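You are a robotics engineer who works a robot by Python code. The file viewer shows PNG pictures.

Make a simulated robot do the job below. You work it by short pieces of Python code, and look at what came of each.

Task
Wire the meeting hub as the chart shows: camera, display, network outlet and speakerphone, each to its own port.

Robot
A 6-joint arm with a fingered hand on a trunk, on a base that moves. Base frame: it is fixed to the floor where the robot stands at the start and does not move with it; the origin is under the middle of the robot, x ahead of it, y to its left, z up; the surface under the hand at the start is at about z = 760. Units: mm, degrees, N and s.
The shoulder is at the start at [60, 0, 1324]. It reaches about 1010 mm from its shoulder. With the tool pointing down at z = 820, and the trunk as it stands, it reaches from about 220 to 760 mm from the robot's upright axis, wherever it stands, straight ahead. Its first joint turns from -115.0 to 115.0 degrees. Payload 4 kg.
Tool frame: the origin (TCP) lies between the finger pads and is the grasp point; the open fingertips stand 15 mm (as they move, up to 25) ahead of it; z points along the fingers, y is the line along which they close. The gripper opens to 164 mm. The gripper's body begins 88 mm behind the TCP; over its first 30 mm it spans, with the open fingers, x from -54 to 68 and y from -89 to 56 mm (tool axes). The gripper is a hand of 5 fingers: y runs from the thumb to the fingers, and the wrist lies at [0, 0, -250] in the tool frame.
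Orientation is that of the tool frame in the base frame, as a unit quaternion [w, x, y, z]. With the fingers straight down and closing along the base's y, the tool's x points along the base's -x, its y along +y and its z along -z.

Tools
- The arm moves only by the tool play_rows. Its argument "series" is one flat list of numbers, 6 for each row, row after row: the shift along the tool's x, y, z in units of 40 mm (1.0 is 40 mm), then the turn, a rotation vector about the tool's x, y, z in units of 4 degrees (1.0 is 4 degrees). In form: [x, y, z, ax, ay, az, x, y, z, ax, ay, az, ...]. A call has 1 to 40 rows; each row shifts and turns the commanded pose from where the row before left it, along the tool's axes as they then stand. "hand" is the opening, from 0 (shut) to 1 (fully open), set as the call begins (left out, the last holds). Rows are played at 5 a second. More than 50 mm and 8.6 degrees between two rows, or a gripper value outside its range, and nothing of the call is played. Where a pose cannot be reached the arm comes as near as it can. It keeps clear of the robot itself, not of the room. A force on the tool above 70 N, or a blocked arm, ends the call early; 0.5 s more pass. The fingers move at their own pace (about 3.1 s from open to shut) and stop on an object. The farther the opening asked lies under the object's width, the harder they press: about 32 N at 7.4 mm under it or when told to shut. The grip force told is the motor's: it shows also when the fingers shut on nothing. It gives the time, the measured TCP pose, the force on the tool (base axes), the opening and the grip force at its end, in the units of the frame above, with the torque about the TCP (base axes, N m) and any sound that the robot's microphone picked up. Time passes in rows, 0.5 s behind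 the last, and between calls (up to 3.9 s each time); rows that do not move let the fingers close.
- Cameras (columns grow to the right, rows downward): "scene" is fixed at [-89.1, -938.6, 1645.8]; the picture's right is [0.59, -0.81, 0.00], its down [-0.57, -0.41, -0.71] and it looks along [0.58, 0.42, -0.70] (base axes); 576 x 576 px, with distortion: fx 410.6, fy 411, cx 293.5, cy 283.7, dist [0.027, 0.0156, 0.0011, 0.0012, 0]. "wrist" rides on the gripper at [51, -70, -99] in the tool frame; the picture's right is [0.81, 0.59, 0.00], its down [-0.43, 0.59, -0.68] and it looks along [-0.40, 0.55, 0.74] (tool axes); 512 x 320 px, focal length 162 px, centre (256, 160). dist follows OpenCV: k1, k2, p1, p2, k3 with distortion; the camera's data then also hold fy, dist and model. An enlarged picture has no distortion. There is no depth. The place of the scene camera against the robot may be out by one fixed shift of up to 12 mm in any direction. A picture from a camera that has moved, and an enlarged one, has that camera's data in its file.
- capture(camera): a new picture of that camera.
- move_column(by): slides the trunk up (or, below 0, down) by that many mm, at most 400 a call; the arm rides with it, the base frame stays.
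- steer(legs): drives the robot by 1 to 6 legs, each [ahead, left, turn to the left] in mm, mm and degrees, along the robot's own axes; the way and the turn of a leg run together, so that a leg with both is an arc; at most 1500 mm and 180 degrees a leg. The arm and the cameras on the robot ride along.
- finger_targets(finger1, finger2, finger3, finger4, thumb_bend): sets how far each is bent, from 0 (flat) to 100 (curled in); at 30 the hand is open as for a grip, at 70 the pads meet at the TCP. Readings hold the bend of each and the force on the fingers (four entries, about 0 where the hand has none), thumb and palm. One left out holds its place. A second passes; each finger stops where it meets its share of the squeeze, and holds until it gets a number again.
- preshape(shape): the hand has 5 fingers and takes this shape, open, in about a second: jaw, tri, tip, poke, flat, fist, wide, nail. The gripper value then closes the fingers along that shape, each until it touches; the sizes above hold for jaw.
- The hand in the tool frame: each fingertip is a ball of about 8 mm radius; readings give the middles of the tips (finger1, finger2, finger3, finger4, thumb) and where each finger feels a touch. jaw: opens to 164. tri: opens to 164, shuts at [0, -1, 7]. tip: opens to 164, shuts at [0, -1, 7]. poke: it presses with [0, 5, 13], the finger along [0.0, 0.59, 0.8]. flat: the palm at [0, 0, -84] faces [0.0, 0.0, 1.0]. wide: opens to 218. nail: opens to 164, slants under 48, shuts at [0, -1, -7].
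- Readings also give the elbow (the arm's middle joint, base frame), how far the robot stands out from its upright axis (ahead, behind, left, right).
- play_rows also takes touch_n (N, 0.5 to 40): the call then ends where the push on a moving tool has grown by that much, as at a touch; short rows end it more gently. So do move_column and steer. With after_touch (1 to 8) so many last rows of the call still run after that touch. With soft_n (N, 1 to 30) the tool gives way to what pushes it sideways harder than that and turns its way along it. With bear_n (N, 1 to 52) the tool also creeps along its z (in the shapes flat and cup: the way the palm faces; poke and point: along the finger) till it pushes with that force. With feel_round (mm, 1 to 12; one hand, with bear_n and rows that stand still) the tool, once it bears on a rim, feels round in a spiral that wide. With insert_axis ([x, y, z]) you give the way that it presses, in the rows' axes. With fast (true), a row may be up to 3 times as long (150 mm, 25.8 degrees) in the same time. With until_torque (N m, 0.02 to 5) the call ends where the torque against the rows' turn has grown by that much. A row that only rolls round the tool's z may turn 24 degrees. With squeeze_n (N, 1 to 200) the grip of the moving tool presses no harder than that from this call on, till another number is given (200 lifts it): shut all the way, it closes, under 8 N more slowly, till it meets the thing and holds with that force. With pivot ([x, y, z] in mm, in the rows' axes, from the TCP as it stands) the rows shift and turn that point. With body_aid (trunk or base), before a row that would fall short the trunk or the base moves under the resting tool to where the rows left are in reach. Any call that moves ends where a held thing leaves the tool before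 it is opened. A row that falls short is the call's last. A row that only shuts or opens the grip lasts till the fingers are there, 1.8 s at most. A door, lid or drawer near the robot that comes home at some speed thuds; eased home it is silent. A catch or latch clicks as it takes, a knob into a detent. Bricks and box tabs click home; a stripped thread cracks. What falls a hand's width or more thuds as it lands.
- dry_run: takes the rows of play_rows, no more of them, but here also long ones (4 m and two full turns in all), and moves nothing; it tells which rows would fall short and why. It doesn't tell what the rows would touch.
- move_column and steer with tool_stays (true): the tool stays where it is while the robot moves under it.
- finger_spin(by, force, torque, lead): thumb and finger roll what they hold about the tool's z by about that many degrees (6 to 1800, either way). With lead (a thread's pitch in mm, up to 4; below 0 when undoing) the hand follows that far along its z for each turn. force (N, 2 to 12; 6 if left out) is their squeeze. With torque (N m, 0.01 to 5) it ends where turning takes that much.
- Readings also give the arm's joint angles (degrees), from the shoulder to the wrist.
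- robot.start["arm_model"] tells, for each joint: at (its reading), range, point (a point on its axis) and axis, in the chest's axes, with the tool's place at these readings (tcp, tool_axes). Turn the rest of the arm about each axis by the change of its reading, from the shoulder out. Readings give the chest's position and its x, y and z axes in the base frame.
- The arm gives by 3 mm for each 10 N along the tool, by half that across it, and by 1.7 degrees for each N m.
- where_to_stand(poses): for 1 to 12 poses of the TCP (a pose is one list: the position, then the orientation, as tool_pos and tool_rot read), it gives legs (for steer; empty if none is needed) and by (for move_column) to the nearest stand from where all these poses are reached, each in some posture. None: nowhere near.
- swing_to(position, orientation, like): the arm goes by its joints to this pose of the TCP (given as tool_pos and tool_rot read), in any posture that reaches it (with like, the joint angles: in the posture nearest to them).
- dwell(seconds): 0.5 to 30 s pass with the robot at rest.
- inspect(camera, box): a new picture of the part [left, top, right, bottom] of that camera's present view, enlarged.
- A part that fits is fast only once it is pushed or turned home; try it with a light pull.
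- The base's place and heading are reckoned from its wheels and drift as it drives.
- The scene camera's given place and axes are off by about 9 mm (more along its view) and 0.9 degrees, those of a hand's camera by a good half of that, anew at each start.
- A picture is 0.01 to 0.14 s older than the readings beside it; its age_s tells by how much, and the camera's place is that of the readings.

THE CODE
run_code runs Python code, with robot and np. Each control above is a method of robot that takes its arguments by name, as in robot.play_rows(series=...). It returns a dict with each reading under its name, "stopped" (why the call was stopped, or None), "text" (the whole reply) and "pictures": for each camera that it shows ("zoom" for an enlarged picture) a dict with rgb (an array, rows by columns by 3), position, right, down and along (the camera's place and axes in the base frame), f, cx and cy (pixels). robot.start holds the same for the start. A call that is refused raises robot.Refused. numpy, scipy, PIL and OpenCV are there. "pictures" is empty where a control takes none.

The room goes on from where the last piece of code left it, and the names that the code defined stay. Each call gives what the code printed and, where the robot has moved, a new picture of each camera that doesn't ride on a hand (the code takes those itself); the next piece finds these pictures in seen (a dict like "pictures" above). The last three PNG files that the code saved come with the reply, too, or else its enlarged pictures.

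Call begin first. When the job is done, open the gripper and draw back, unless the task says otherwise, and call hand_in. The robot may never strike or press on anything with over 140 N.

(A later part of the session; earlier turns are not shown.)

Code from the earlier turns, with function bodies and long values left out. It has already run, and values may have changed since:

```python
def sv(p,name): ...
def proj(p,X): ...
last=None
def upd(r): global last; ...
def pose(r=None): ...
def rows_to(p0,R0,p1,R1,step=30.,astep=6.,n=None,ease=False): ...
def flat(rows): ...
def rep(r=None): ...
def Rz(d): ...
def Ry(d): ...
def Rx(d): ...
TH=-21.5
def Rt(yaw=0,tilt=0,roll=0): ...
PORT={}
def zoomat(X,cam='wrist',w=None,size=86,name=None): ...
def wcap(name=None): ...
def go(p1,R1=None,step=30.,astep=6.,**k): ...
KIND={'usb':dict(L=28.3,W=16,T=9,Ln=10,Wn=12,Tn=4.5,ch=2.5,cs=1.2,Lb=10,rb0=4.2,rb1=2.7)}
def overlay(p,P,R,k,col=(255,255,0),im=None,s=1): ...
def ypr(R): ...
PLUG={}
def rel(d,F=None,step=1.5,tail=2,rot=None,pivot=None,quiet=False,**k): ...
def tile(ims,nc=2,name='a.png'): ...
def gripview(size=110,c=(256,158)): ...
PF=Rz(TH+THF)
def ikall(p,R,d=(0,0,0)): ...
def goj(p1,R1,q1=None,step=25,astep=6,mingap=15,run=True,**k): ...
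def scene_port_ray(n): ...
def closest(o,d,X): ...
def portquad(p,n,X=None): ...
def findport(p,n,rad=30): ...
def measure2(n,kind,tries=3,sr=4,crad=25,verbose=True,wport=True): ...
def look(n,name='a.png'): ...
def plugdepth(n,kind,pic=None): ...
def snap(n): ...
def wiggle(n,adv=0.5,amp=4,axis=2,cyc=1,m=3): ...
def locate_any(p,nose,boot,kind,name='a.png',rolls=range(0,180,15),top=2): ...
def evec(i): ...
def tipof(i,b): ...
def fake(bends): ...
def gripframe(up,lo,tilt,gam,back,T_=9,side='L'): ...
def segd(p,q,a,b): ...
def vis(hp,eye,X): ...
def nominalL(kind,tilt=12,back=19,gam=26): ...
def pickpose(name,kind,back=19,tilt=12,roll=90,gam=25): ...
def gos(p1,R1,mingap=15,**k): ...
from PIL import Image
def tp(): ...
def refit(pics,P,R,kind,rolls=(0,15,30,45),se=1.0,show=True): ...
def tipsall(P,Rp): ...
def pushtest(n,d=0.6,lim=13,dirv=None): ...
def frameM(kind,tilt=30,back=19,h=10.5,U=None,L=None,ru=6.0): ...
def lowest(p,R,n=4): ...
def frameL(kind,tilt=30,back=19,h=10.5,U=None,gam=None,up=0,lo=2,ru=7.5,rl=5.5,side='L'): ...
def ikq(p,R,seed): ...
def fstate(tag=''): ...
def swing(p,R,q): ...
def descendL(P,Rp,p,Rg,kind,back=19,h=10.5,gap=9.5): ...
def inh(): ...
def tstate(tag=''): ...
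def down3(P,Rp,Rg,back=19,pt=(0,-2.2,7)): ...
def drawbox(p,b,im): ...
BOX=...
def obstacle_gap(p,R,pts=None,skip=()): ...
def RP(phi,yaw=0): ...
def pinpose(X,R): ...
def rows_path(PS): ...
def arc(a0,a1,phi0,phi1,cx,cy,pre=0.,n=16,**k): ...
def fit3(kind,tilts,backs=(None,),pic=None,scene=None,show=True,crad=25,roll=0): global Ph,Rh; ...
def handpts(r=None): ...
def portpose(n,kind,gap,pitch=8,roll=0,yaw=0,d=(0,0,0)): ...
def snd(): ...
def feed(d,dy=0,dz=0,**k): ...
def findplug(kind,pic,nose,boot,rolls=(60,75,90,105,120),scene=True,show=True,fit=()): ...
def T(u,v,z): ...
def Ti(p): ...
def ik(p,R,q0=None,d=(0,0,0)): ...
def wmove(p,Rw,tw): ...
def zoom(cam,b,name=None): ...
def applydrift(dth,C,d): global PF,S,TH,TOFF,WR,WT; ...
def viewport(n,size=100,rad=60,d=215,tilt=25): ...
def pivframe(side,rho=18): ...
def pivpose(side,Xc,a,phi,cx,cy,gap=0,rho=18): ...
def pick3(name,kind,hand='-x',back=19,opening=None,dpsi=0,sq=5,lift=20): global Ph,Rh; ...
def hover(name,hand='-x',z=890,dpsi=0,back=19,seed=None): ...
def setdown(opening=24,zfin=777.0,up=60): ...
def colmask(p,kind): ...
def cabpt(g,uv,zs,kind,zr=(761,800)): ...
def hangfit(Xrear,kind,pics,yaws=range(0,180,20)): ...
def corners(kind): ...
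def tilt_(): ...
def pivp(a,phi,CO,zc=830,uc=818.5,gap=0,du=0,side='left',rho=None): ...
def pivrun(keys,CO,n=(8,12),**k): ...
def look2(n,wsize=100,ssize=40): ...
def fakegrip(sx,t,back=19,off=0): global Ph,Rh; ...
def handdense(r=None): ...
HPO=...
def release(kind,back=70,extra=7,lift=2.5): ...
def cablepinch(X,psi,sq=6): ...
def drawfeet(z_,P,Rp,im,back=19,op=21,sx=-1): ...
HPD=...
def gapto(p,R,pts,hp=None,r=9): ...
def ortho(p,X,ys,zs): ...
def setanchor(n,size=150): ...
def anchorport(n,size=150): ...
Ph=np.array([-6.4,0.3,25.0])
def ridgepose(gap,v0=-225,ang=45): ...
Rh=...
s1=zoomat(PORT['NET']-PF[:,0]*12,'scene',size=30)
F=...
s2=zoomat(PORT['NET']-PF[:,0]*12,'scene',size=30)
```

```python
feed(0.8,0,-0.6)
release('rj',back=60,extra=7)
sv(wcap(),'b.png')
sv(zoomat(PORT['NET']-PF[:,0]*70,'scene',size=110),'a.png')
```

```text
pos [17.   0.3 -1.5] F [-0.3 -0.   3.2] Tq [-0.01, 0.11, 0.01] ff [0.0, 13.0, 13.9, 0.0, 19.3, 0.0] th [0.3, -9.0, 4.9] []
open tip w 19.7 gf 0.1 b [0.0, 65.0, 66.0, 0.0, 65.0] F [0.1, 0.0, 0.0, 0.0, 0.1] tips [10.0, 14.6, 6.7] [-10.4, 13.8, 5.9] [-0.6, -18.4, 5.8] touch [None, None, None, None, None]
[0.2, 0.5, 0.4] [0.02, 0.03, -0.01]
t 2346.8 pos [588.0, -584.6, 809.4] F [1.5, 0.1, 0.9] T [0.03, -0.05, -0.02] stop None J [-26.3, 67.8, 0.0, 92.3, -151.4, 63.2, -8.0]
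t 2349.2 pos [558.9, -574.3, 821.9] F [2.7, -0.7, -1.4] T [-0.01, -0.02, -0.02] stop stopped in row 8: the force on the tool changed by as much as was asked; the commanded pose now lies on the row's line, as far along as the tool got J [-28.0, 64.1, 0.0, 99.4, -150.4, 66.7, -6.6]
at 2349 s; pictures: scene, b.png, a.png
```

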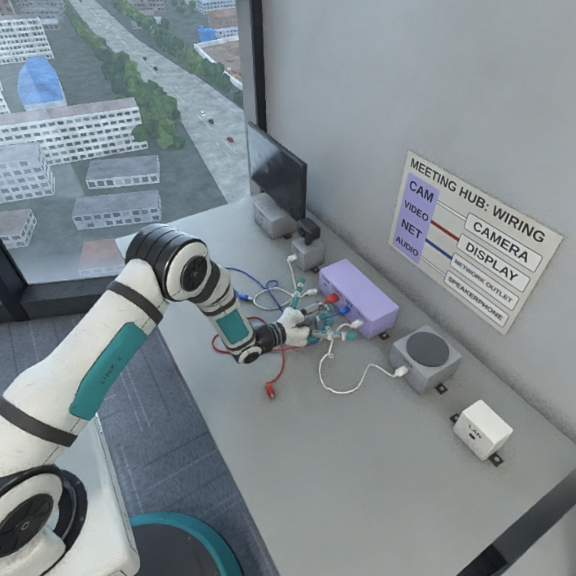

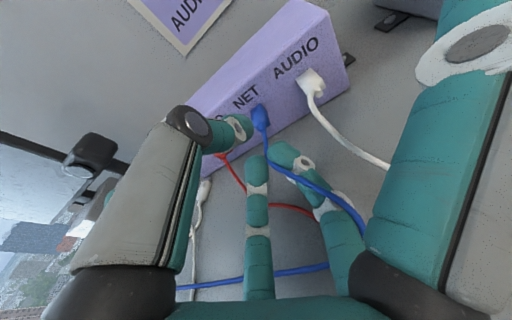

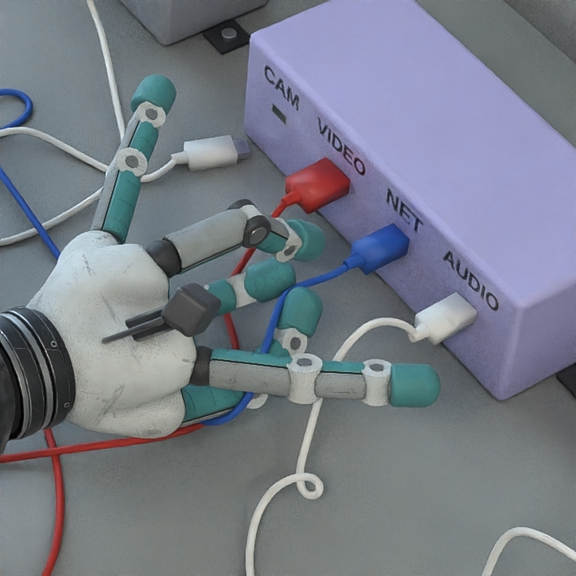

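```python
rel([12,0,3],PF,step=3,tail=0,quiet=True)
upd(robot.play_rows(series=[0]*6*5,hand=42/164)); print(last['mean force'],obstacle_gap(*pose(),handdense()))
rel([-5,12,42],PF,step=5,tail=2,touch_n=4); 
sv(wcap(),'b.png')
sv(zoomat(PORT['NET']-PF[:,0]*70,'scene',size=110),'a.png')
```

```text
[0.15, 0.01, -0.16] (12.1, 'f2pip', 'table')
t 2354.6 pos [570.5, -565.3, 867.1] F [2.5, -0.92, -1.91] T [-0.01, -0.12, 0.04] stop None J [-28.8, 58.4, 0.0, 101.2, -148.7, 63.5, -9.0]
at 2355 s; pictures: scene, b.png, a.png
```

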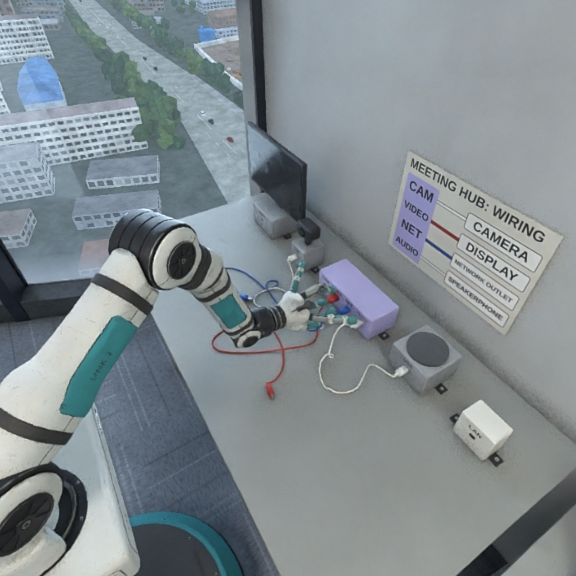

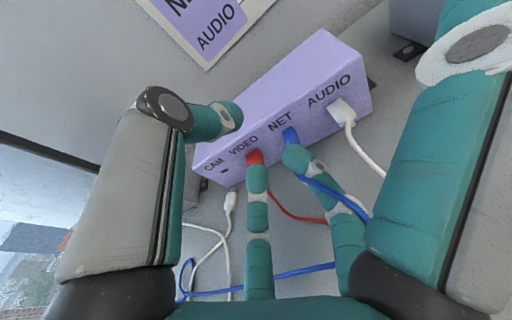

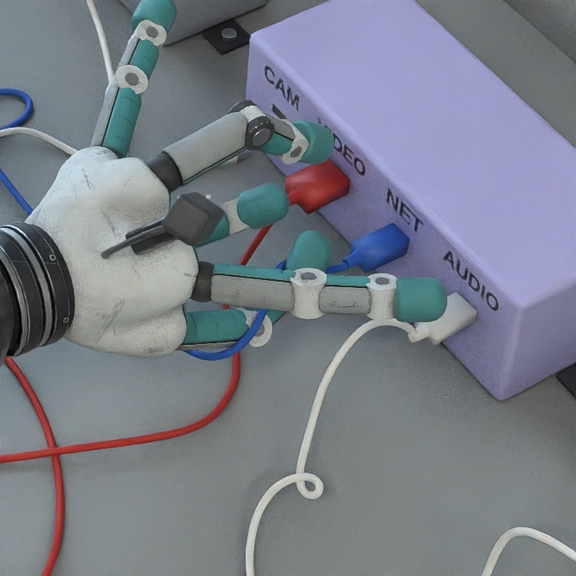

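```python
p0,R0=pose()
rows=rows_to(p0,R0,p0+PF@[-2,4,-3],R0,n=4)+[[0]*6]*4
upd(robot.play_rows(series=flat(rows),hand=95/164)); print(last['mean force'],obstacle_gap(*pose(),handdense()),Ti(pose()[0]+pose()[1]@np.array(last['fingertips'][1])))
sv(wcap(),'b.png')
sv(zoomat(PORT['NET']-PF[:,0]*70,'scene',size=110),'a.png')
```

```text
[1.25, 0.03, -0.08] (44.6, 'f2pip', 'table') [ 741.7 -348.4  815.4]
at 2357 s; pictures: scene, b.png, a.png
```

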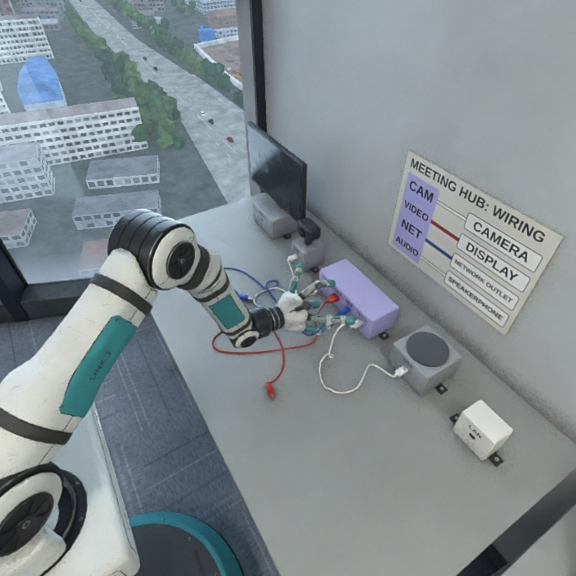

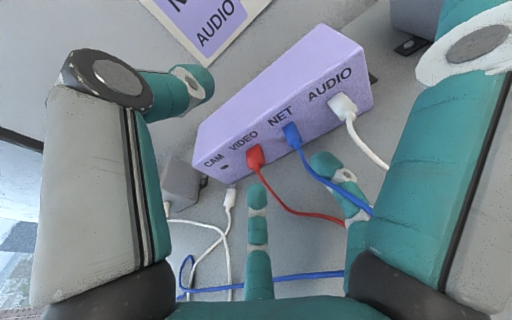

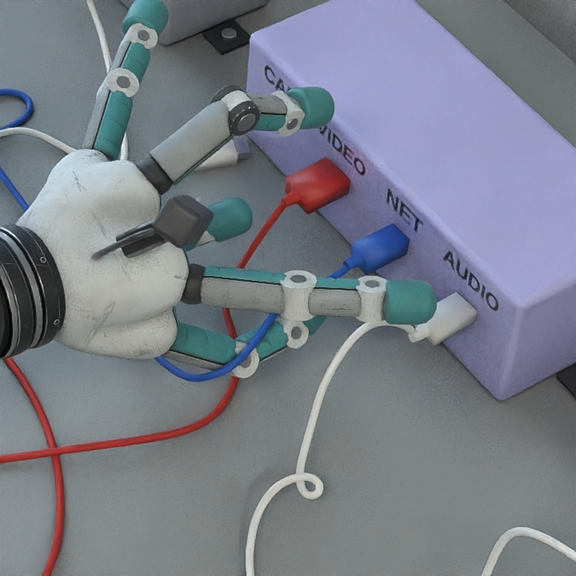

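```python
p0,R0=pose()
rows=rows_to(p0,R0,p0+PF@[4,14,12],R0,n=4)+[[0]*6]*3
upd(robot.play_rows(series=flat(rows),hand=160/164)); print(last['mean force'],obstacle_gap(*pose(),handdense()))
p0,R0=pose(); f2=np.array(last['fingertips'][1]); X=p0+R0@f2; print(Ti(X))
R1=PF@Ry(25)@PF.T@R0; p1=X+PF@[-8,0,-5]-R1@f2; print(obstacle_gap(p1,R1,handdense()),ikall(p1,R1)[0])
goj(p1,R1,q1=ikq(p1,R1,last['joint angles']),mingap=8,touch_n=4)
sv(wcap(),'b.png')
sv(zoomat(PORT['NET']-PF[:,0]*70,'scene',size=130),'a.png')
```

```text
[-0.12, -0.21, 0.09] (33.4, 'f2tip', 'table')
[ 741.6 -352.8  802.2]
(28.4, 'f2tip', 'table') [-27.0, 51.0, 0.0, 94.0, -128.0, 28.0, -31.0, 0]
goj to [ -27.   51.    0.   94. -128.   28.  -31.] rows 6 gap (24.8, 'f2tip', 'table')
t 2360.5 pos [598.6, -558.2, 862.8] F [0.1, 0.0, -0.35] T [0.02, -0.01, -0.04] stop None J [-27.2, 51.0, 0.0, 94.0, -128.2, 27.8, -30.6]
   err [-0.8 -0.6  0.8]
at 2360 s; pictures: scene, b.png, a.png
```

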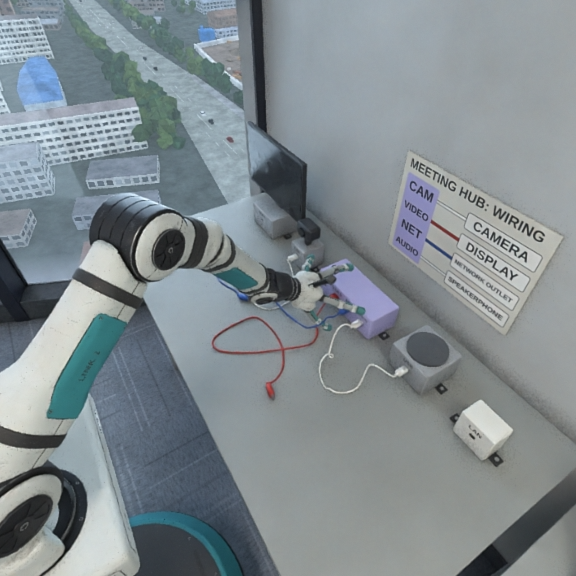

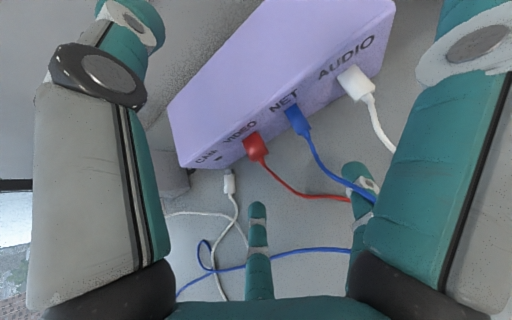

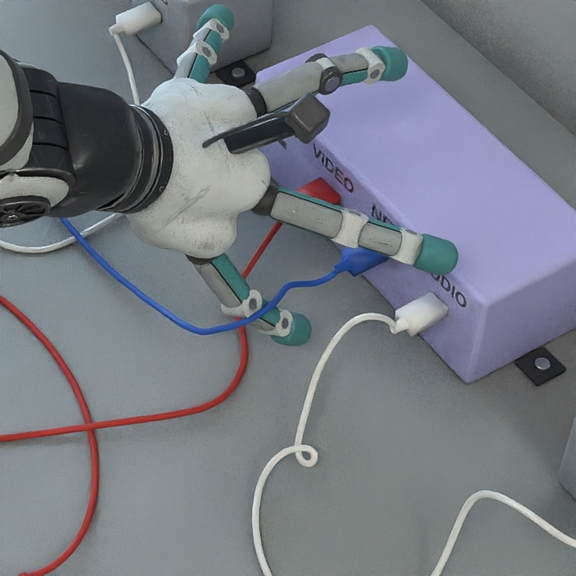

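```python
rel([-20,25,30],PF,step=6,tail=0,touch_n=4,quiet=True)
rel([-30,15,55],PF,step=8,tail=3,touch_n=4)
sv(zoomat(T(640,-200,770),'scene',size=200),'a.png')
```

```text
t 2366.0 pos [566.3, -500.0, 945.2] F [-0.47, -0.33, -0.09] T [0.0, 0.0, -0.06] stop None J [-33.6, 38.5, 0.0, 101.5, -111.6, 28.7, -43.7]
at 2366 s; pictures: scene, a.png
```

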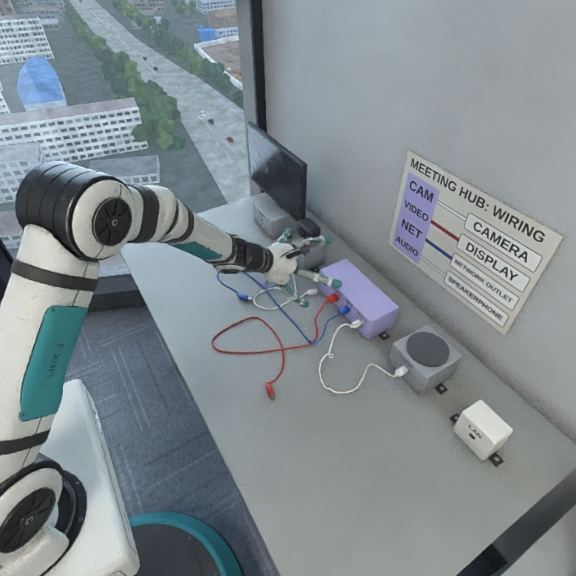

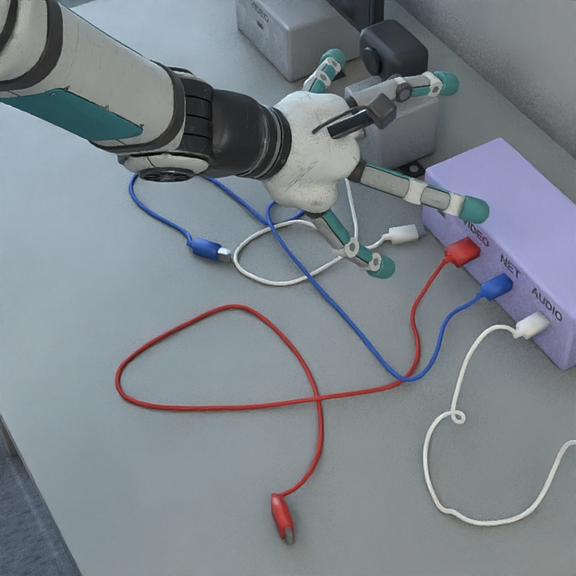

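```python
upd(robot.play_rows(series=[0]*6*10,hand=24/164,squeeze_n=5))
p=T(600,-230,950); R=Rt(-63); q1=ikq(p,R,[-35,40,0,90,0,50,10])
try: goj(p,R,q1=q1)
except RuntimeError as e: print(e); swing(p,R,q1)
upd(robot.steer(legs=[[0,113,0]])); print(Ti(np.array(last['chest position'])))
P,R=PLUG['b2']; PLUG['b2']=(P,Rz(TH-63.5)@Rx(90)); P,R=PLUG['b2']
p=P+Rz(TH-63.5)@[5,12,0]; p[2]=880; go(p,Rt(-63.5),step=20,tail=3,quiet=True)
w=wcap(); z_=zoomat(P+R@[-14,0,0],'wrist',w=w,size=130); sv(z_,'a.png')
print(proj(z_,P+R@[12.9,0,0]),proj(z_,P+R@[-37,0,0]))
```

```text
goj to [-32.  41.   0.  77.   0.  61.   5.] rows 28 gap (115.9, 'f4tip', 'camhead')
t 2377.2 pos [469.0, -428.4, 952.0] F [-0.06, -0.03, -0.36] T [-0.04, 0.04, 0.04] stop None J [-31.8, 40.7, 0.0, 77.8, -0.2, 61.4, 4.7]
   err [ 0.2 -0.3  2. ]
[   1.6 -450.5 1120.5]
[188.3 217.7] [324.1 110.8]
at 2380 s; pictures: scene, a.png
```

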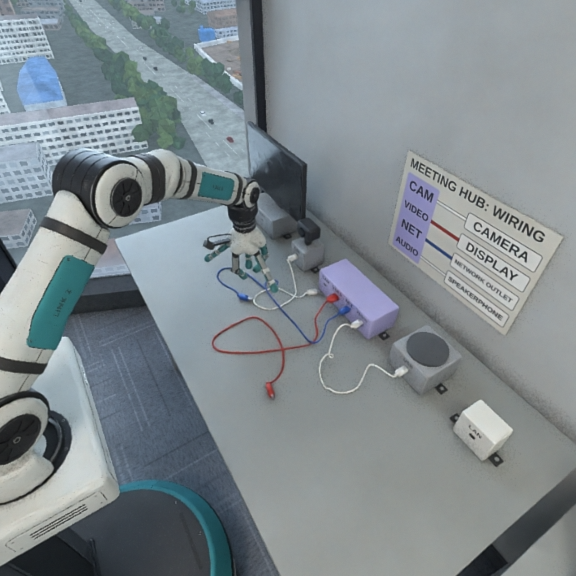

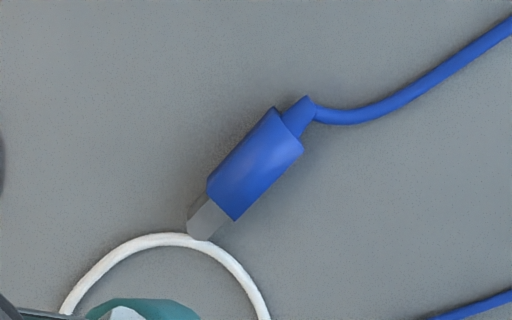

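```python
P,R=findplug('rj',z_,(196,228),(311,102),rolls=(85,90,95),scene=False,show=False); PLUG['b2']=(P,R)
Rp=Rz(TH+ypr(R)[0]); im=z_['rgb'].copy(); im=overlay(z_,P,R,KIND['rj']); drawfeet(z_,P,Rp,im,19,21)
assert abs(ypr(R)[2]-90)<6
hover('b2','-x',z=850,seed=[-30,45,0,80,0,50,0])
pick3('b2','rj',hand='-x',back=19,opening=21)
fit3('rj',(-5,5),(19,),pic=gripview(100,(252,152))); tile([im,fit3.im],2,'a.png')
```

```text
(68, 74) [ 603.8 -117.2  768.4] [-55.1  -0.1  90. ]
(67, 73) [ 603.9 -117.2  768. ] [-55.1   0.1  89.8]
(67, 73) [ 603.8 -117.2  768.3] [-55.1  -0.   90. ]
=> (112, 101) [array([ 604. , -117.2,  767.8])] [-55.   -0.2  89.7] {}
goj to [-33.  50.   0.  78.   0.  52.  -2.] rows 3 gap (75.2, 'f3tip', 'table')
t 2381.5 pos [509.8, -307.3, 850.6] F [0.27, -0.18, -0.34] T [0.02, 0.02, 0.0] stop None J [-33.1, 49.6, 0.0, 78.3, -0.2, 52.2, -1.4]
   err [ 0.4 -1.2  0.6]
t 2391.1 pos [510.8, -305.5, 775.5] F [-0.4, 0.0, -0.1] T [-0.02, 0.0, -0.02] stop stopped in row 12: the force on the tool changed by as much as was asked; the commanded pose now lies on the row's line, as far along as the tool got J [-32.9, 57.5, 0.0, 75.9, 0.6, 46.6, -2.1]
[[-30.1  16.7   7.1]
 [ -8.4  16.3   8.4]
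 [-19.1 -16.5   7.8]] [0.0, 0.2, 0.1, 0.0, 0.0, 0.0] [None, None, None, None, None]
closed tip w 10.2 gf 5.5 b [24.0, 68.0, 67.0, 18.0, 68.0] F [0.0, 3.3, 3.1, 0.0, 6.5] tips [6.9, 10.4, 7.2] [-7.9, 10.6, 6.6] [0.0, -13.1, 6.8] touch [None, [6.8, 4.4, 6.7], [-8.3, 4.6, 7.8], None, [0.0, -7.7, 7.5]]
lifted tip w 9.9 gf 5.4 b [24.0, 67.0, 67.0, 18.0, 68.0] F [0.1, 2.8, 2.8, 0.1, 5.4] tips [6.9, 11.4, 6.7] [-7.8, 10.8, 7.5] [0.0, -13.1, 6.8] touch [None, [8.3, 4.0, 6.9], [-8.1, 5.4, 6.6], None, [0.6, -7.7, 6.6]]
[(74, 86), (72, 86)] tilt -0.2 ny 0.9 zt [-0.02, -1.0, 0.03] pinch in plug [-21.4   2.9  -0. ] Ph [-21.4  -0.1   9.8]
at 2396 s; pictures: scene, a.png
```

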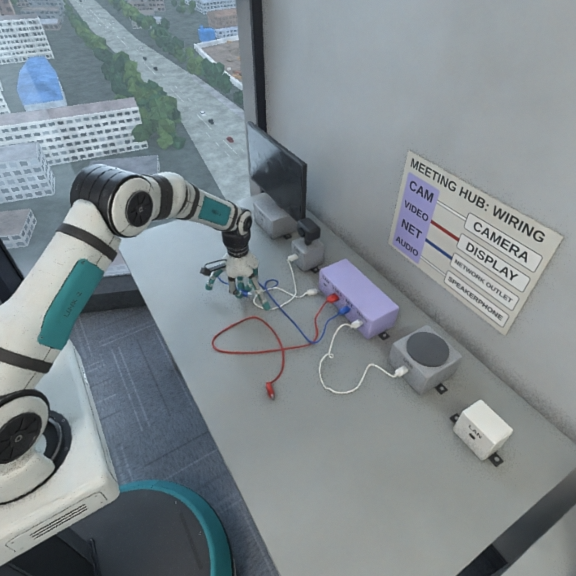

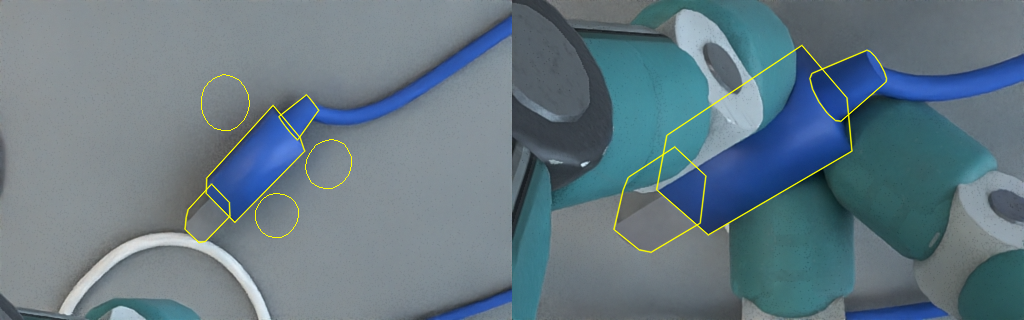

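```python
rel([0,0,50],step=10,quiet=True,tail=0)
go(T(650,-150,920),Rt(-75),step=15,quiet=True)
go(T(710,-222,930),Rt(-90),step=15,quiet=True)
for gap in (95,12,-6):
    p,R=ridgepose(gap,v0=-222); print(ikall(p,R),obstacle_gap(p,R,handdense()))
p,R=ridgepose(95,v0=-222); q=ikq(p,R,[-25,38,0,100,-90,15,75]); print(q)
goj(p,R,q1=q)
p,R=ridgepose(12,v0=-222); gos(p,R,mingap=8,step=10,tail=3,touch_n=5)
fit3('rj',(0,),(20,),pic=gripview(100,(252,152)))
sv(zoomat(T(800,-225,845),'scene',size=70),'b.png')
```

```text
[[-25.0, 38.0, 0.0, 100.0, 88.0, -17.0, -69.0, 0], [-25.0, 38.0, 0.0, 100.0, -92.0, 17.0, 111.0, 0]] (97.6, 'f3tip', 'hub')
[[-22.0, 51.0, 0.0, 87.0, 88.0, -16.0, -71.0, 0], [-22.0, 51.0, 0.0, 87.0, -92.0, 16.0, 109.0, 0]] (16.8, 'f3tip', 'hub')
[[-22.0, 54.0, 0.0, 83.0, 89.0, -15.0, -73.0, 0], [-22.0, 54.0, 0.0, 83.0, -91.0, 15.0, 107.0, 0]] (2.9, 'f3tip', 'hub')
[-24.7  38.1   0.  100.4 -92.3  17.4 110.7]
goj to [-25.  38.   0. 100. -92.  17. 111.] rows 13 gap (62.0, 'f1tip', 'hub')
t 2405.3 pos [594.6, -470.3, 920.0] F [-0.08, 0.41, -0.24] T [0.01, -0.01, -0.01] stop None J [-24.7, 37.8, 0.0, 100.7, -92.6, 17.6, 111.1]
   err [-0.  -1.3 -0.4]
t 2409.6 pos [648.0, -489.8, 862.2] F [-0.45, -0.07, -0.11] T [0.03, 0.02, 0.01] stop None J [-22.4, 50.6, 0.0, 87.2, -92.7, 15.7, 108.9]
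   err [-1.2  0.8  0.4] [-0.3 -0.   0.2]
[(71, 89)] tilt 0.4 ny 1.9 zt [-0.03, -1.0, 0.03] pinch in plug [-21.2   2.1  -0. ] Ph [-21.2  -0.1   9.3]
at 2410 s; pictures: scene, a.png, b.png
```

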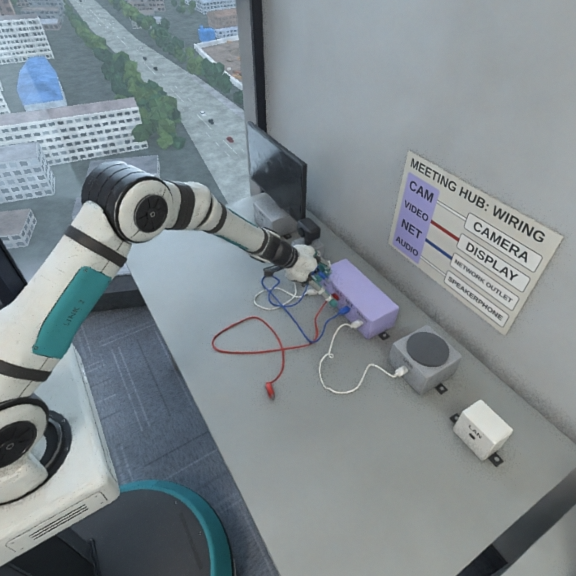

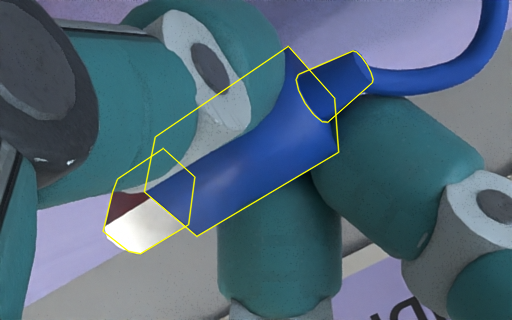

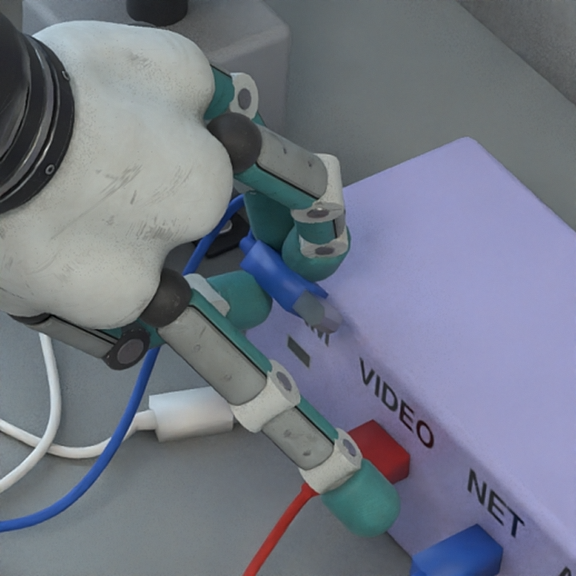

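```python
def ridge(kind,target,back):
    zt=pose()[1][:,2]; pS=pose()[0]
    rel(zt*9,step=2,tail=1,quiet=True,touch_n=3)
    for i in range(10):
        rel(zt*1.5,step=0.75,tail=3,quiet=True); F=pose()[1].T@np.array(last['mean force'])
        if F[2]<-2.5: break
    print(round((pose()[0]-pS)@zt,1),F.round(1),last['finger forces'])
    assert F[2]<-2.5
    upd(robot.play_rows(series=[0]*6*4,hand=2/164,squeeze_n=2.5))
    for i in range(7):
        rel(zt*1.2,step=0.6,tail=3,quiet=True); F=pose()[1].T@np.array(last['mean force'])
        print(round((pose()[0]-pS)@zt,1),F.round(1),last['finger forces'],end=' ')
        fit3(kind,(0,),(back,),pic=gripview(100,(252,152)))
        if F[2]<-10 or Ph[2]<target: break
    upd(robot.play_rows(series=[0]*6*4,hand=2/164,squeeze_n=5))
    rel(-zt*20,step=3,tail=3,quiet=True); tstate()
    fit3(kind,(0,),(back,),pic=gripview(100,(252,152)))
ridge('rj',5.3,20)
```

```text
16.4 [ 0.2 -0.2 -4.2] [0.0, 3.6, 3.3, 0.0, 7.0, 0.0]
17.8 [ 0.7 -0.7 -5.1] [0.0, 2.7, 2.1, 0.0, 5.1, 0.0] [(86, 96)] tilt 0.2 ny 1.2 zt [-0.02, -1.0, 0.07] pinch in plug [-21.3   1.6   0. ] Ph [-21.3  -0.2   8.7]
17.9 [-0.1 -1.1 -5.6] [0.0, 2.9, 1.4, 0.0, 5.1, 0.0] [(81, 99)] tilt 1.6 ny 2.7 zt [-0.05, -1.0, 0.03] pinch in plug [-21.9   0.5  -0. ] Ph [-21.9   0.3   8.1]
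21.3 [-0.2 -0.8 -2.9] [0.0, 1.9, 1.5, 0.0, 3.2, 0.1] [(91, 103)] tilt -0.4 ny 2.4 zt [-0.04, -1.0, 0.03] pinch in plug [-20.5  -3.8  -0. ] Ph [-20.4   0.4   3.1]
 tip w 10.1 gf 4.7 b [23.0, 68.0, 68.0, 23.0, 67.0] F [0.1, 2.3, 2.6, 0.1, 4.5] tips [6.8, 9.8, 6.8] [-7.3, 10.6, 5.8] [-0.7, -12.3, 5.5] touch [None, [6.2, 5.4, 5.9], [-7.0, 6.2, 6.1], None, [0.3, -6.4, 6.2]]
[(84, 99)] tilt -1.1 ny 1.3 zt [-0.02, -1.0, -0.0] pinch in plug [-20.4  -3.7  -0. ] Ph [-20.3  -0.1   2.9]
at 2427 s; pictures: scene, a.png
```

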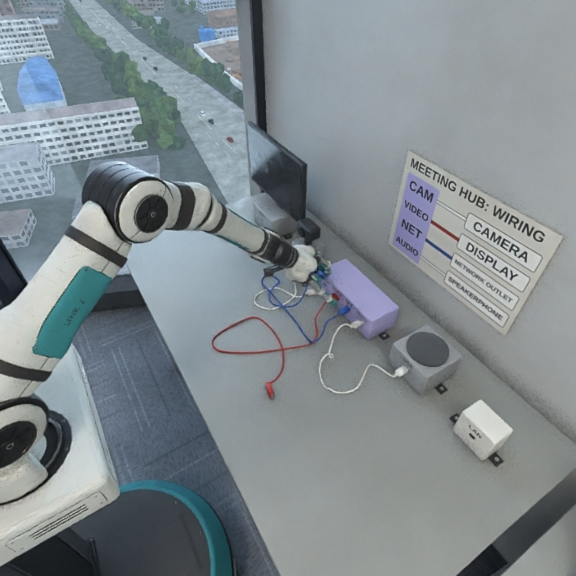

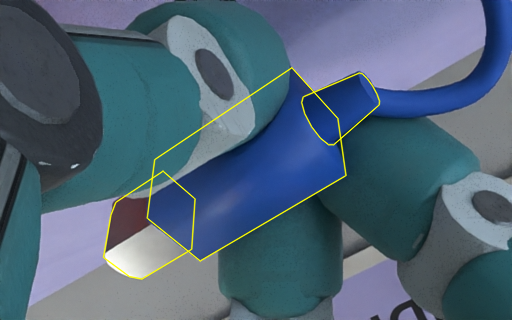

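```python
p,R=ridgepose(80,v0=-210); gos(p,R,mingap=8,step=12,quiet=True)
CO=corners('rj'); print(CO)
p=T(725,-190,915); R=Rt(-90); goj(p,R,q1=ikq(p,R,[-22,50,0,70,0,60,20]))
p,R=pivp(41,42,CO,865,gap=17,du=-55); goj(p,R,q1=ikq(p,R,[-10,60,0,60,55,50,-30]),mingap=10)
p,R=pivp(41,42,CO,838,gap=11,du=-20); gos(p,R,mingap=3,step=6,touch_n=5,quiet=True,tail=3)
w=wcap(); z_=zoomat(T(811,-190,825),'wrist',w=w,size=170); im=z_['rgb'].copy(); drawbox(z_,BOX['hub'],im); Image.fromarray(im).save('a.png')
for a,phi,zc in ((41,42,836),(57,42,835),(58,10,828),(60,3,825)):
    p_,R_=pivp(a,phi,CO,zc,gap=6,du=3); print(obstacle_gap(p_,R_,handdense()),ikall(p_,R_)[0])
```

```text
[(np.float64(33.24977249871412), np.float64(8.734117633165981)), (np.float64(31.249772498714123), np.float64(9.734117633165981)), (np.float64(20.349772498714124), np.float64(10.734117633165981))]
goj to [-21.  59.   0.  51.   0.  70.  22.] rows 13 gap (38.2, 'f1tip', 'hub')
t 2431.9 pos [598.4, -437.4, 915.7] F [-0.24, 0.48, 0.09] T [-0.02, 0.01, 0.0] stop None J [-21.2, 57.8, 0.0, 53.1, 0.1, 68.9, 21.4]
   err [-1.3 -0.8  0.7]
goj to [-11.  59.   0.  65.  55.  50. -27.] rows 9 gap (47.3, 'f4tip', 'table')
t 2434.2 pos [647.1, -406.9, 884.4] F [0.72, 0.11, -0.49] T [0.02, -0.01, -0.04] stop None J [-11.4, 59.2, 0.0, 65.7, 55.1, 50.2, -28.2]
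   err [-0.3  2.4 -0.6]
(2.8, 'f4L0_0.25', 'hub') [-10.0, 75.0, 0.0, 40.0, 49.0, 57.0, -19.0, 0]
(4.3, 'f4L0_0.25', 'hub') [-9.0, 73.0, 0.0, 42.0, 49.0, 57.0, -20.0, 0]
(12.9, 'f3tip', 'hub') [-20.0, 68.0, 0.0, 45.0, 5.0, 49.0, 16.0, 0]
(11.6, 'f3tip', 'hub') [-22.0, 69.0, 0.0, 44.0, -5.0, 50.0, 25.0, 0]
at 2437 s; pictures: scene, a.png
```

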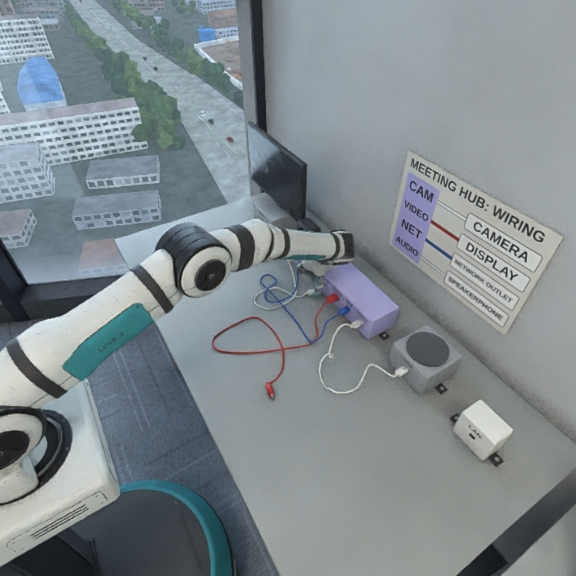

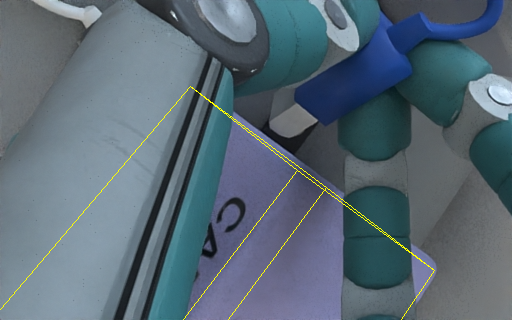

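```python
p,R=pivp(41,42,CO,837,gap=11.5,du=-10); gos(p,R,mingap=2,step=3,touch_n=4,quiet=True)
p,R=pivp(41,42,CO,836,gap=11,du=3); gos(p,R,mingap=1,step=2,touch_n=4,tail=3); tstate()
assert not last['stopped'] and np.linalg.norm(last['mean force'])<1.5
pivrun([(41,42,836),(57,42,835),(60,7,826)],CO,n=(8,15),gap=6,du=3)
rel([0,6,0],PF,step=2,tail=3,quiet=True)
fit3('rj',(42,50,58),(19,),pic=gripview(100,(252,152))); tstate()
```

```text
t 2440.2 pos [699.0, -437.4, 855.3] F [0.08, 0.35, -0.17] T [0.01, -0.05, 0.0] stop None J [-10.0, 74.3, 0.0, 41.0, 48.9, 56.8, -19.1]
   err [-0.1 -1.3 -0.7] [-0.2  0.3  0. ]
 tip w 9.5 gf 4.7 b [23.0, 68.0, 68.0, 23.0, 68.0] F [0.0, 2.5, 2.9, 0.0, 4.9] tips [7.8, 8.8, 6.1] [-8.3, 9.9, 5.9] [-0.2, -13.0, 6.5] touch [None, [7.0, 5.4, 7.3], [-7.1, 5.9, 6.1], None, [0.1, -8.8, 6.1]]
t 2446.2 pos [694.1, -439.7, 855.8] F [0.43, 1.12, -0.24] T [0.05, -0.06, 0.02] stop None J [-20.8, 67.1, 0.0, 46.5, 0.8, 47.9, 19.7]
 tip w 8.9 gf 4.9 b [23.0, 68.0, 67.0, 23.0, 68.0] F [0.0, 2.6, 2.8, 0.1, 4.8] tips [7.1, 10.1, 6.8] [-7.8, 10.6, 7.9] [-0.2, -13.0, 6.5] touch [None, [7.2, 4.7, 6.8], [-6.9, 4.6, 6.7], None, [-0.1, -7.1, 7.5]]
[(51, 56), (41, 55), (26, 40)] tilt 41.3 ny 0.6 zt [-0.02, -1.0, -0.0] pinch in plug [-19.8  -1.    0. ] Ph [-15.6  -0.8  19.3]
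 tip w 8.9 gf 5.1 b [23.0, 68.0, 68.0, 23.0, 68.0] F [0.1, 2.0, 3.5, 0.0, 5.3] tips [7.1, 10.1, 6.8] [-7.8, 10.0, 5.7] [-0.2, -13.0, 6.5] touch [None, [7.1, 5.5, 7.1], [-7.7, 4.7, 6.1], None, [0.3, -8.4, 6.9]]
at 2447 s; pictures: scene, a.png
```

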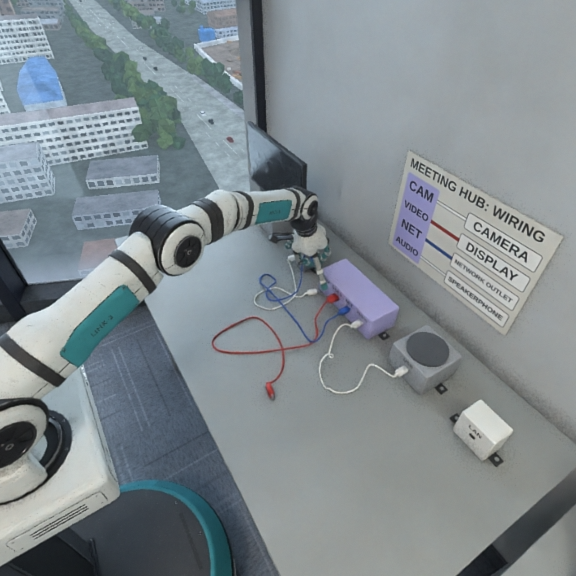

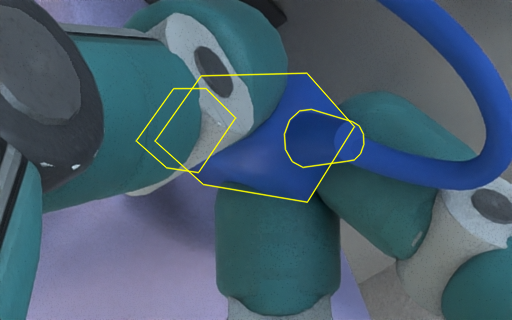

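```python
keep=(Ph.copy(),Rh.copy(),fit3.sx)
for t in (45,50,55):
    fakegrip(-1,t,19,0)
    for gap in (60,-12.9):
        p,R=portpose('LAN','rj',gap,pitch=8)
        print(t,gap,obstacle_gap(p,R,HPD,skip=('table',)),obstacle_gap(p,R,HPO,skip=('table',)),obstacle_gap(p,R,HPD)[0],[ikall(p-Rz(TH)@np.array([0,dv,0.]),R)[0] for dv in (0,-100)])
Ph,Rh,fit3.sx=keep
CO=corners('rj'); print(CO)
p,R=pivp(58,7,CO,825,gap=6,du=3); print(Ti(p),Ti(pose()[0]))
go(p,R,step=1,touch_n=5,tail=3)
rel([0,6,0],PF,step=2,tail=3,quiet=True)
fit3('rj',(44,50,56),(19,),pic=gripview(100,(252,152))); tstate()
```

```text
45 60 (28.3, 'f4tip', 'LAN') (42.3, 'f4tip', 'spk') 3.6 [[15.0, 69.0, 0.0, 95.0, -147.0, 70.0, -14.0, 0], [4.0, 68.0, 0.0, 98.0, -136.0, 74.0, -16.0, 0]]
45 -12.9 (8.7, 'f3tip', 'LAN') (5.2, 'f3tip', 'LAN') 3.6 [[13.0, 74.0, 0.0, 79.0, -143.0, 62.0, -21.0, 0], [3.0, 73.0, 0.0, 83.0, -133.0, 67.0, -23.0, 0]]
50 60 (36.0, 'f4tip', 'LAN') (41.7, 'f4tip', 'spk') 4.4 [[17.0, 68.0, 0.0, 97.0, -155.0, 70.0, -11.0, 0], [6.0, 67.0, 0.0, 101.0, -143.0, 74.0, -13.0, 0]]
50 -12.9 (9.1, 'f3tip', 'LAN') (5.9, 'f3tip', 'LAN') 4.4 [[15.0, 73.0, 0.0, 82.0, -151.0, 61.0, -17.0, 0], [5.0, 71.0, 0.0, 86.0, -140.0, 66.0, -19.0, 0]]
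55 60 (43.7, 'f4tip', 'LAN') (44.0, 'f4tip', 'spk') 5.1 [[20.0, 67.0, 0.0, 99.0, -163.0, 70.0, -9.0, 0], [8.0, 66.0, 0.0, 103.0, -151.0, 74.0, -10.0, 0]]
55 -12.9 (9.5, 'f3tip', 'LAN') (6.7, 'f3tip', 'LAN') 5.1 [[17.0, 72.0, 0.0, 84.0, -159.0, 61.0, -13.0, 0], [7.0, 70.0, 0.0, 89.0, -148.0, 65.0, -16.0, 0]]
[(np.float64(32.72848840459152), np.float64(6.02111461305502)), (np.float64(30.728488404591523), np.float64(7.02111461305502)), (np.float64(19.828488404591525), np.float64(8.021114613055019))]
[ 812.1 -162.6  855.1] [ 811.6 -154.7  855.5]
t 2449.8 pos [692.2, -441.5, 854.1] F [0.35, 1.57, 0.23] T [0.05, -0.01, -0.02] stop None J [-20.5, 67.7, 0.0, 45.5, 1.4, 48.8, 19.1]
   err [ 1.4  1.6 -1. ] [ 0.3  0.2 -0.1]
[(51, 53), (45, 59), (33, 42)] tilt 45.1 ny 2.4 zt [-0.02, -1.0, 0.04] pinch in plug [-18.5  -1.5   0. ] Ph [-14.1  -0.5  19.1]
 tip w 9.7 gf 5.3 b [23.0, 68.0, 68.0, 23.0, 68.0] F [0.1, 2.6, 3.2, 0.1, 5.0] tips [7.6, 9.1, 5.6] [-7.8, 10.0, 5.7] [-0.2, -13.0, 6.5] touch [None, [6.1, 5.3, 6.5], [-6.6, 5.1, 6.3], None, [0.2, -7.1, 6.4]]
at 2451 s; pictures: scene, a.png
```

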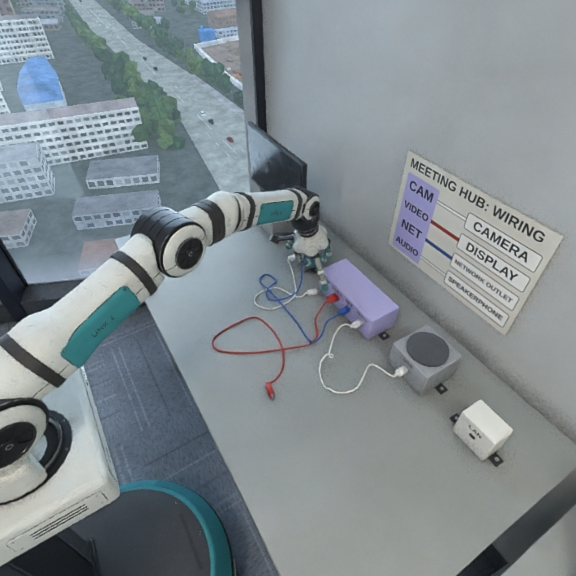

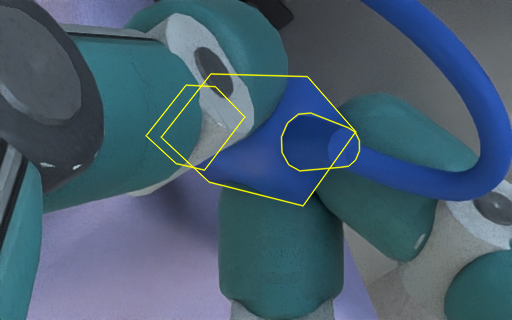

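```python
p,R=pivp(58,7,CO,825,gap=3.2,du=3); go(p,R,step=1,touch_n=5,tail=3)
rel([0,7,2],PF,step=2,tail=0,quiet=True)
rel([-35,2,8],PF,step=5,tail=0,quiet=True)
p0,R0=pose(); p1=p0+PF@[-50,-25,-12]
gos(p1,R0,mingap=10,step=10,quiet=True,tail=2)
fit3('rj',(45,52,59),(19,),pic=gripview(100,(252,152))); im1=fit3.im
for sq in (8,12,16,20):
    upd(robot.play_rows(series=[0]*6*4,hand=0,squeeze_n=sq))
tstate()
fit3('rj',(45,52,59),(19,),pic=gripview(100,(252,152))); tile([im1,fit3.im],2,'a.png')
```

```text
t 2453.9 pos [689.7, -446.6, 855.0] F [0.63, 2.04, 0.19] T [0.05, -0.04, 0.01] stop None J [-20.4, 66.7, 0.0, 47.5, 1.0, 47.5, 19.1]
   err [-0.1 -0.9 -0.1] [-0.1 -0.1 -0. ]
[(48, 55), (45, 53), (38, 44)] tilt 52.3 ny 0.5 zt [-0.01, -1.0, 0.01] pinch in plug [-19.4  -0.8   0. ] Ph [-12.5  -0.2  21.9]
 tip w 10.3 gf 20.1 b [27.0, 69.0, 69.0, 27.0, 67.0] F [0.0, 11.3, 11.5, 0.0, 19.6] tips [6.4, 9.3, 5.8] [-7.3, 9.0, 6.1] [0.1, -11.0, 6.0] touch [None, [5.9, 5.3, 5.8], [-6.1, 5.5, 5.8], None, [-0.2, -7.4, 6.1]]
[(48, 53), (42, 48), (35, 41)] tilt 54.9 ny 1.0 zt [-0.01, -1.0, 0.02] pinch in plug [-18.5  -1.   -0. ] Ph [-11.5  -0.1  21.6]
at 2463 s; pictures: scene, a.png
```

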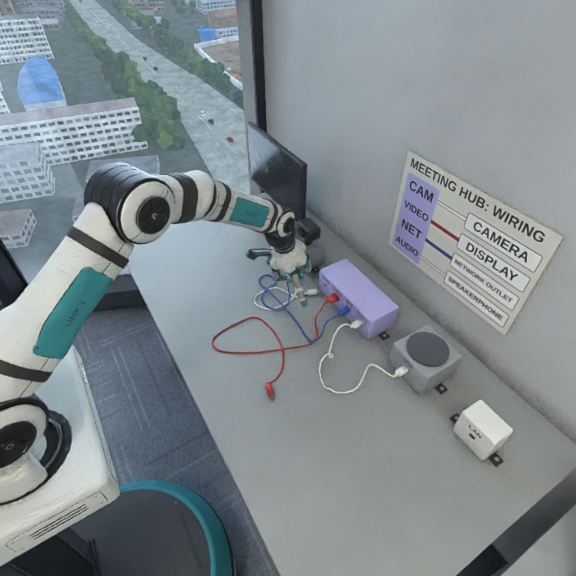

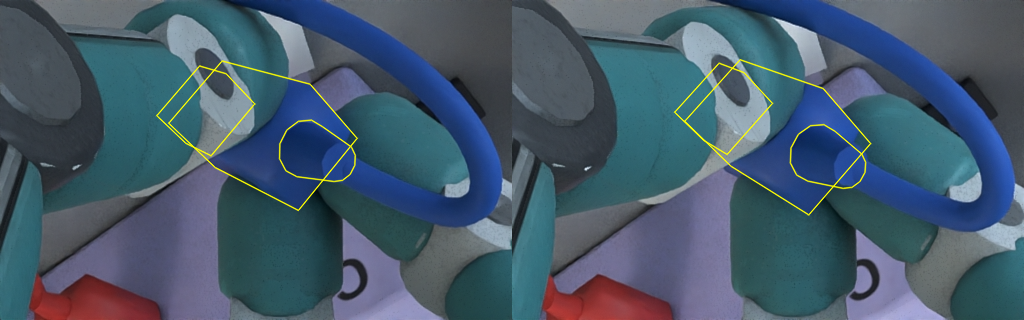

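```python
R0=pose()[1]
go(T(670,-160,980),R0,step=15,quiet=True)
upd(robot.move_column(by=130))
go(T(650,-300,1120),R0,step=15,quiet=True)
upd(robot.steer(legs=[[0,-80,0]]))
go(T(640,-520,1120),R0,step=15,tail=3,touch_n=4); tstate(); print(Ti(np.array(last['chest position'])))
```

```text
t 2478.7 pos [398.3, -711.5, 1118.7] F [-0.11, -0.2, 0.14] T [-0.03, -0.01, 0.04] stop None J [2.2, 20.3, 0.0, 106.4, 12.3, 37.3, -11.7]
   err [-1.4  1.  -1.3] [0.  0.2 0. ]
 tip w 10.1 gf 19.8 b [27.0, 69.0, 69.0, 27.0, 67.0] F [0.0, 11.5, 11.3, 0.0, 20.7] tips [7.0, 8.7, 5.8] [-7.0, 9.0, 6.4] [-0.2, -12.3, 6.4] touch [None, [6.3, 5.5, 5.9], [-6.3, 5.3, 6.3], None, [0.3, -7.6, 5.8]]
[   2.6 -533.6 1250.2]
at 2479 s; pictures: scene
```

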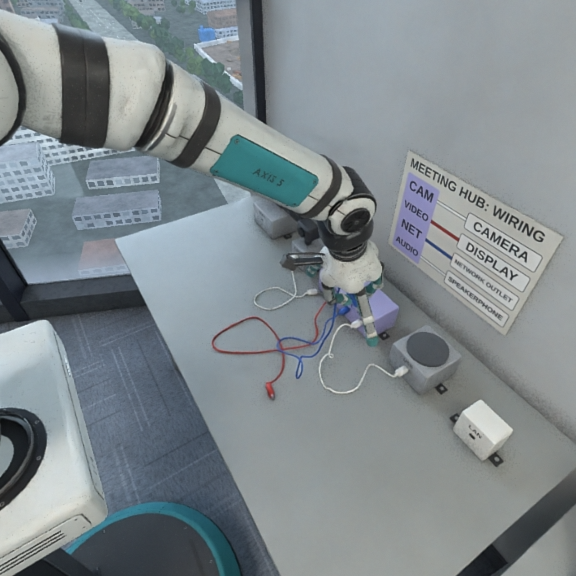

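```python
sv(zoomat(T(640,-400,850),'scene',size=150),'b.png')
go(T(650,-680,1060),R0,step=12,tail=1,touch_n=3,quiet=True)
upd(robot.move_column(by=-130,touch_n=4)); rep()
sv(zoomat(T(650,-520,800),'scene',size=220),'a.png')
```

```text
t 2494.8 pos [351.4, -867.7, 930.1] F [-0.2, 0.8, 0.1] T [0.0, 0.0, 0.01] stop None J [19.3, 31.4, 0.0, 99.5, 20.1, 37.0, -34.9]
at 2495 s; pictures: scene, b.png, a.png
```

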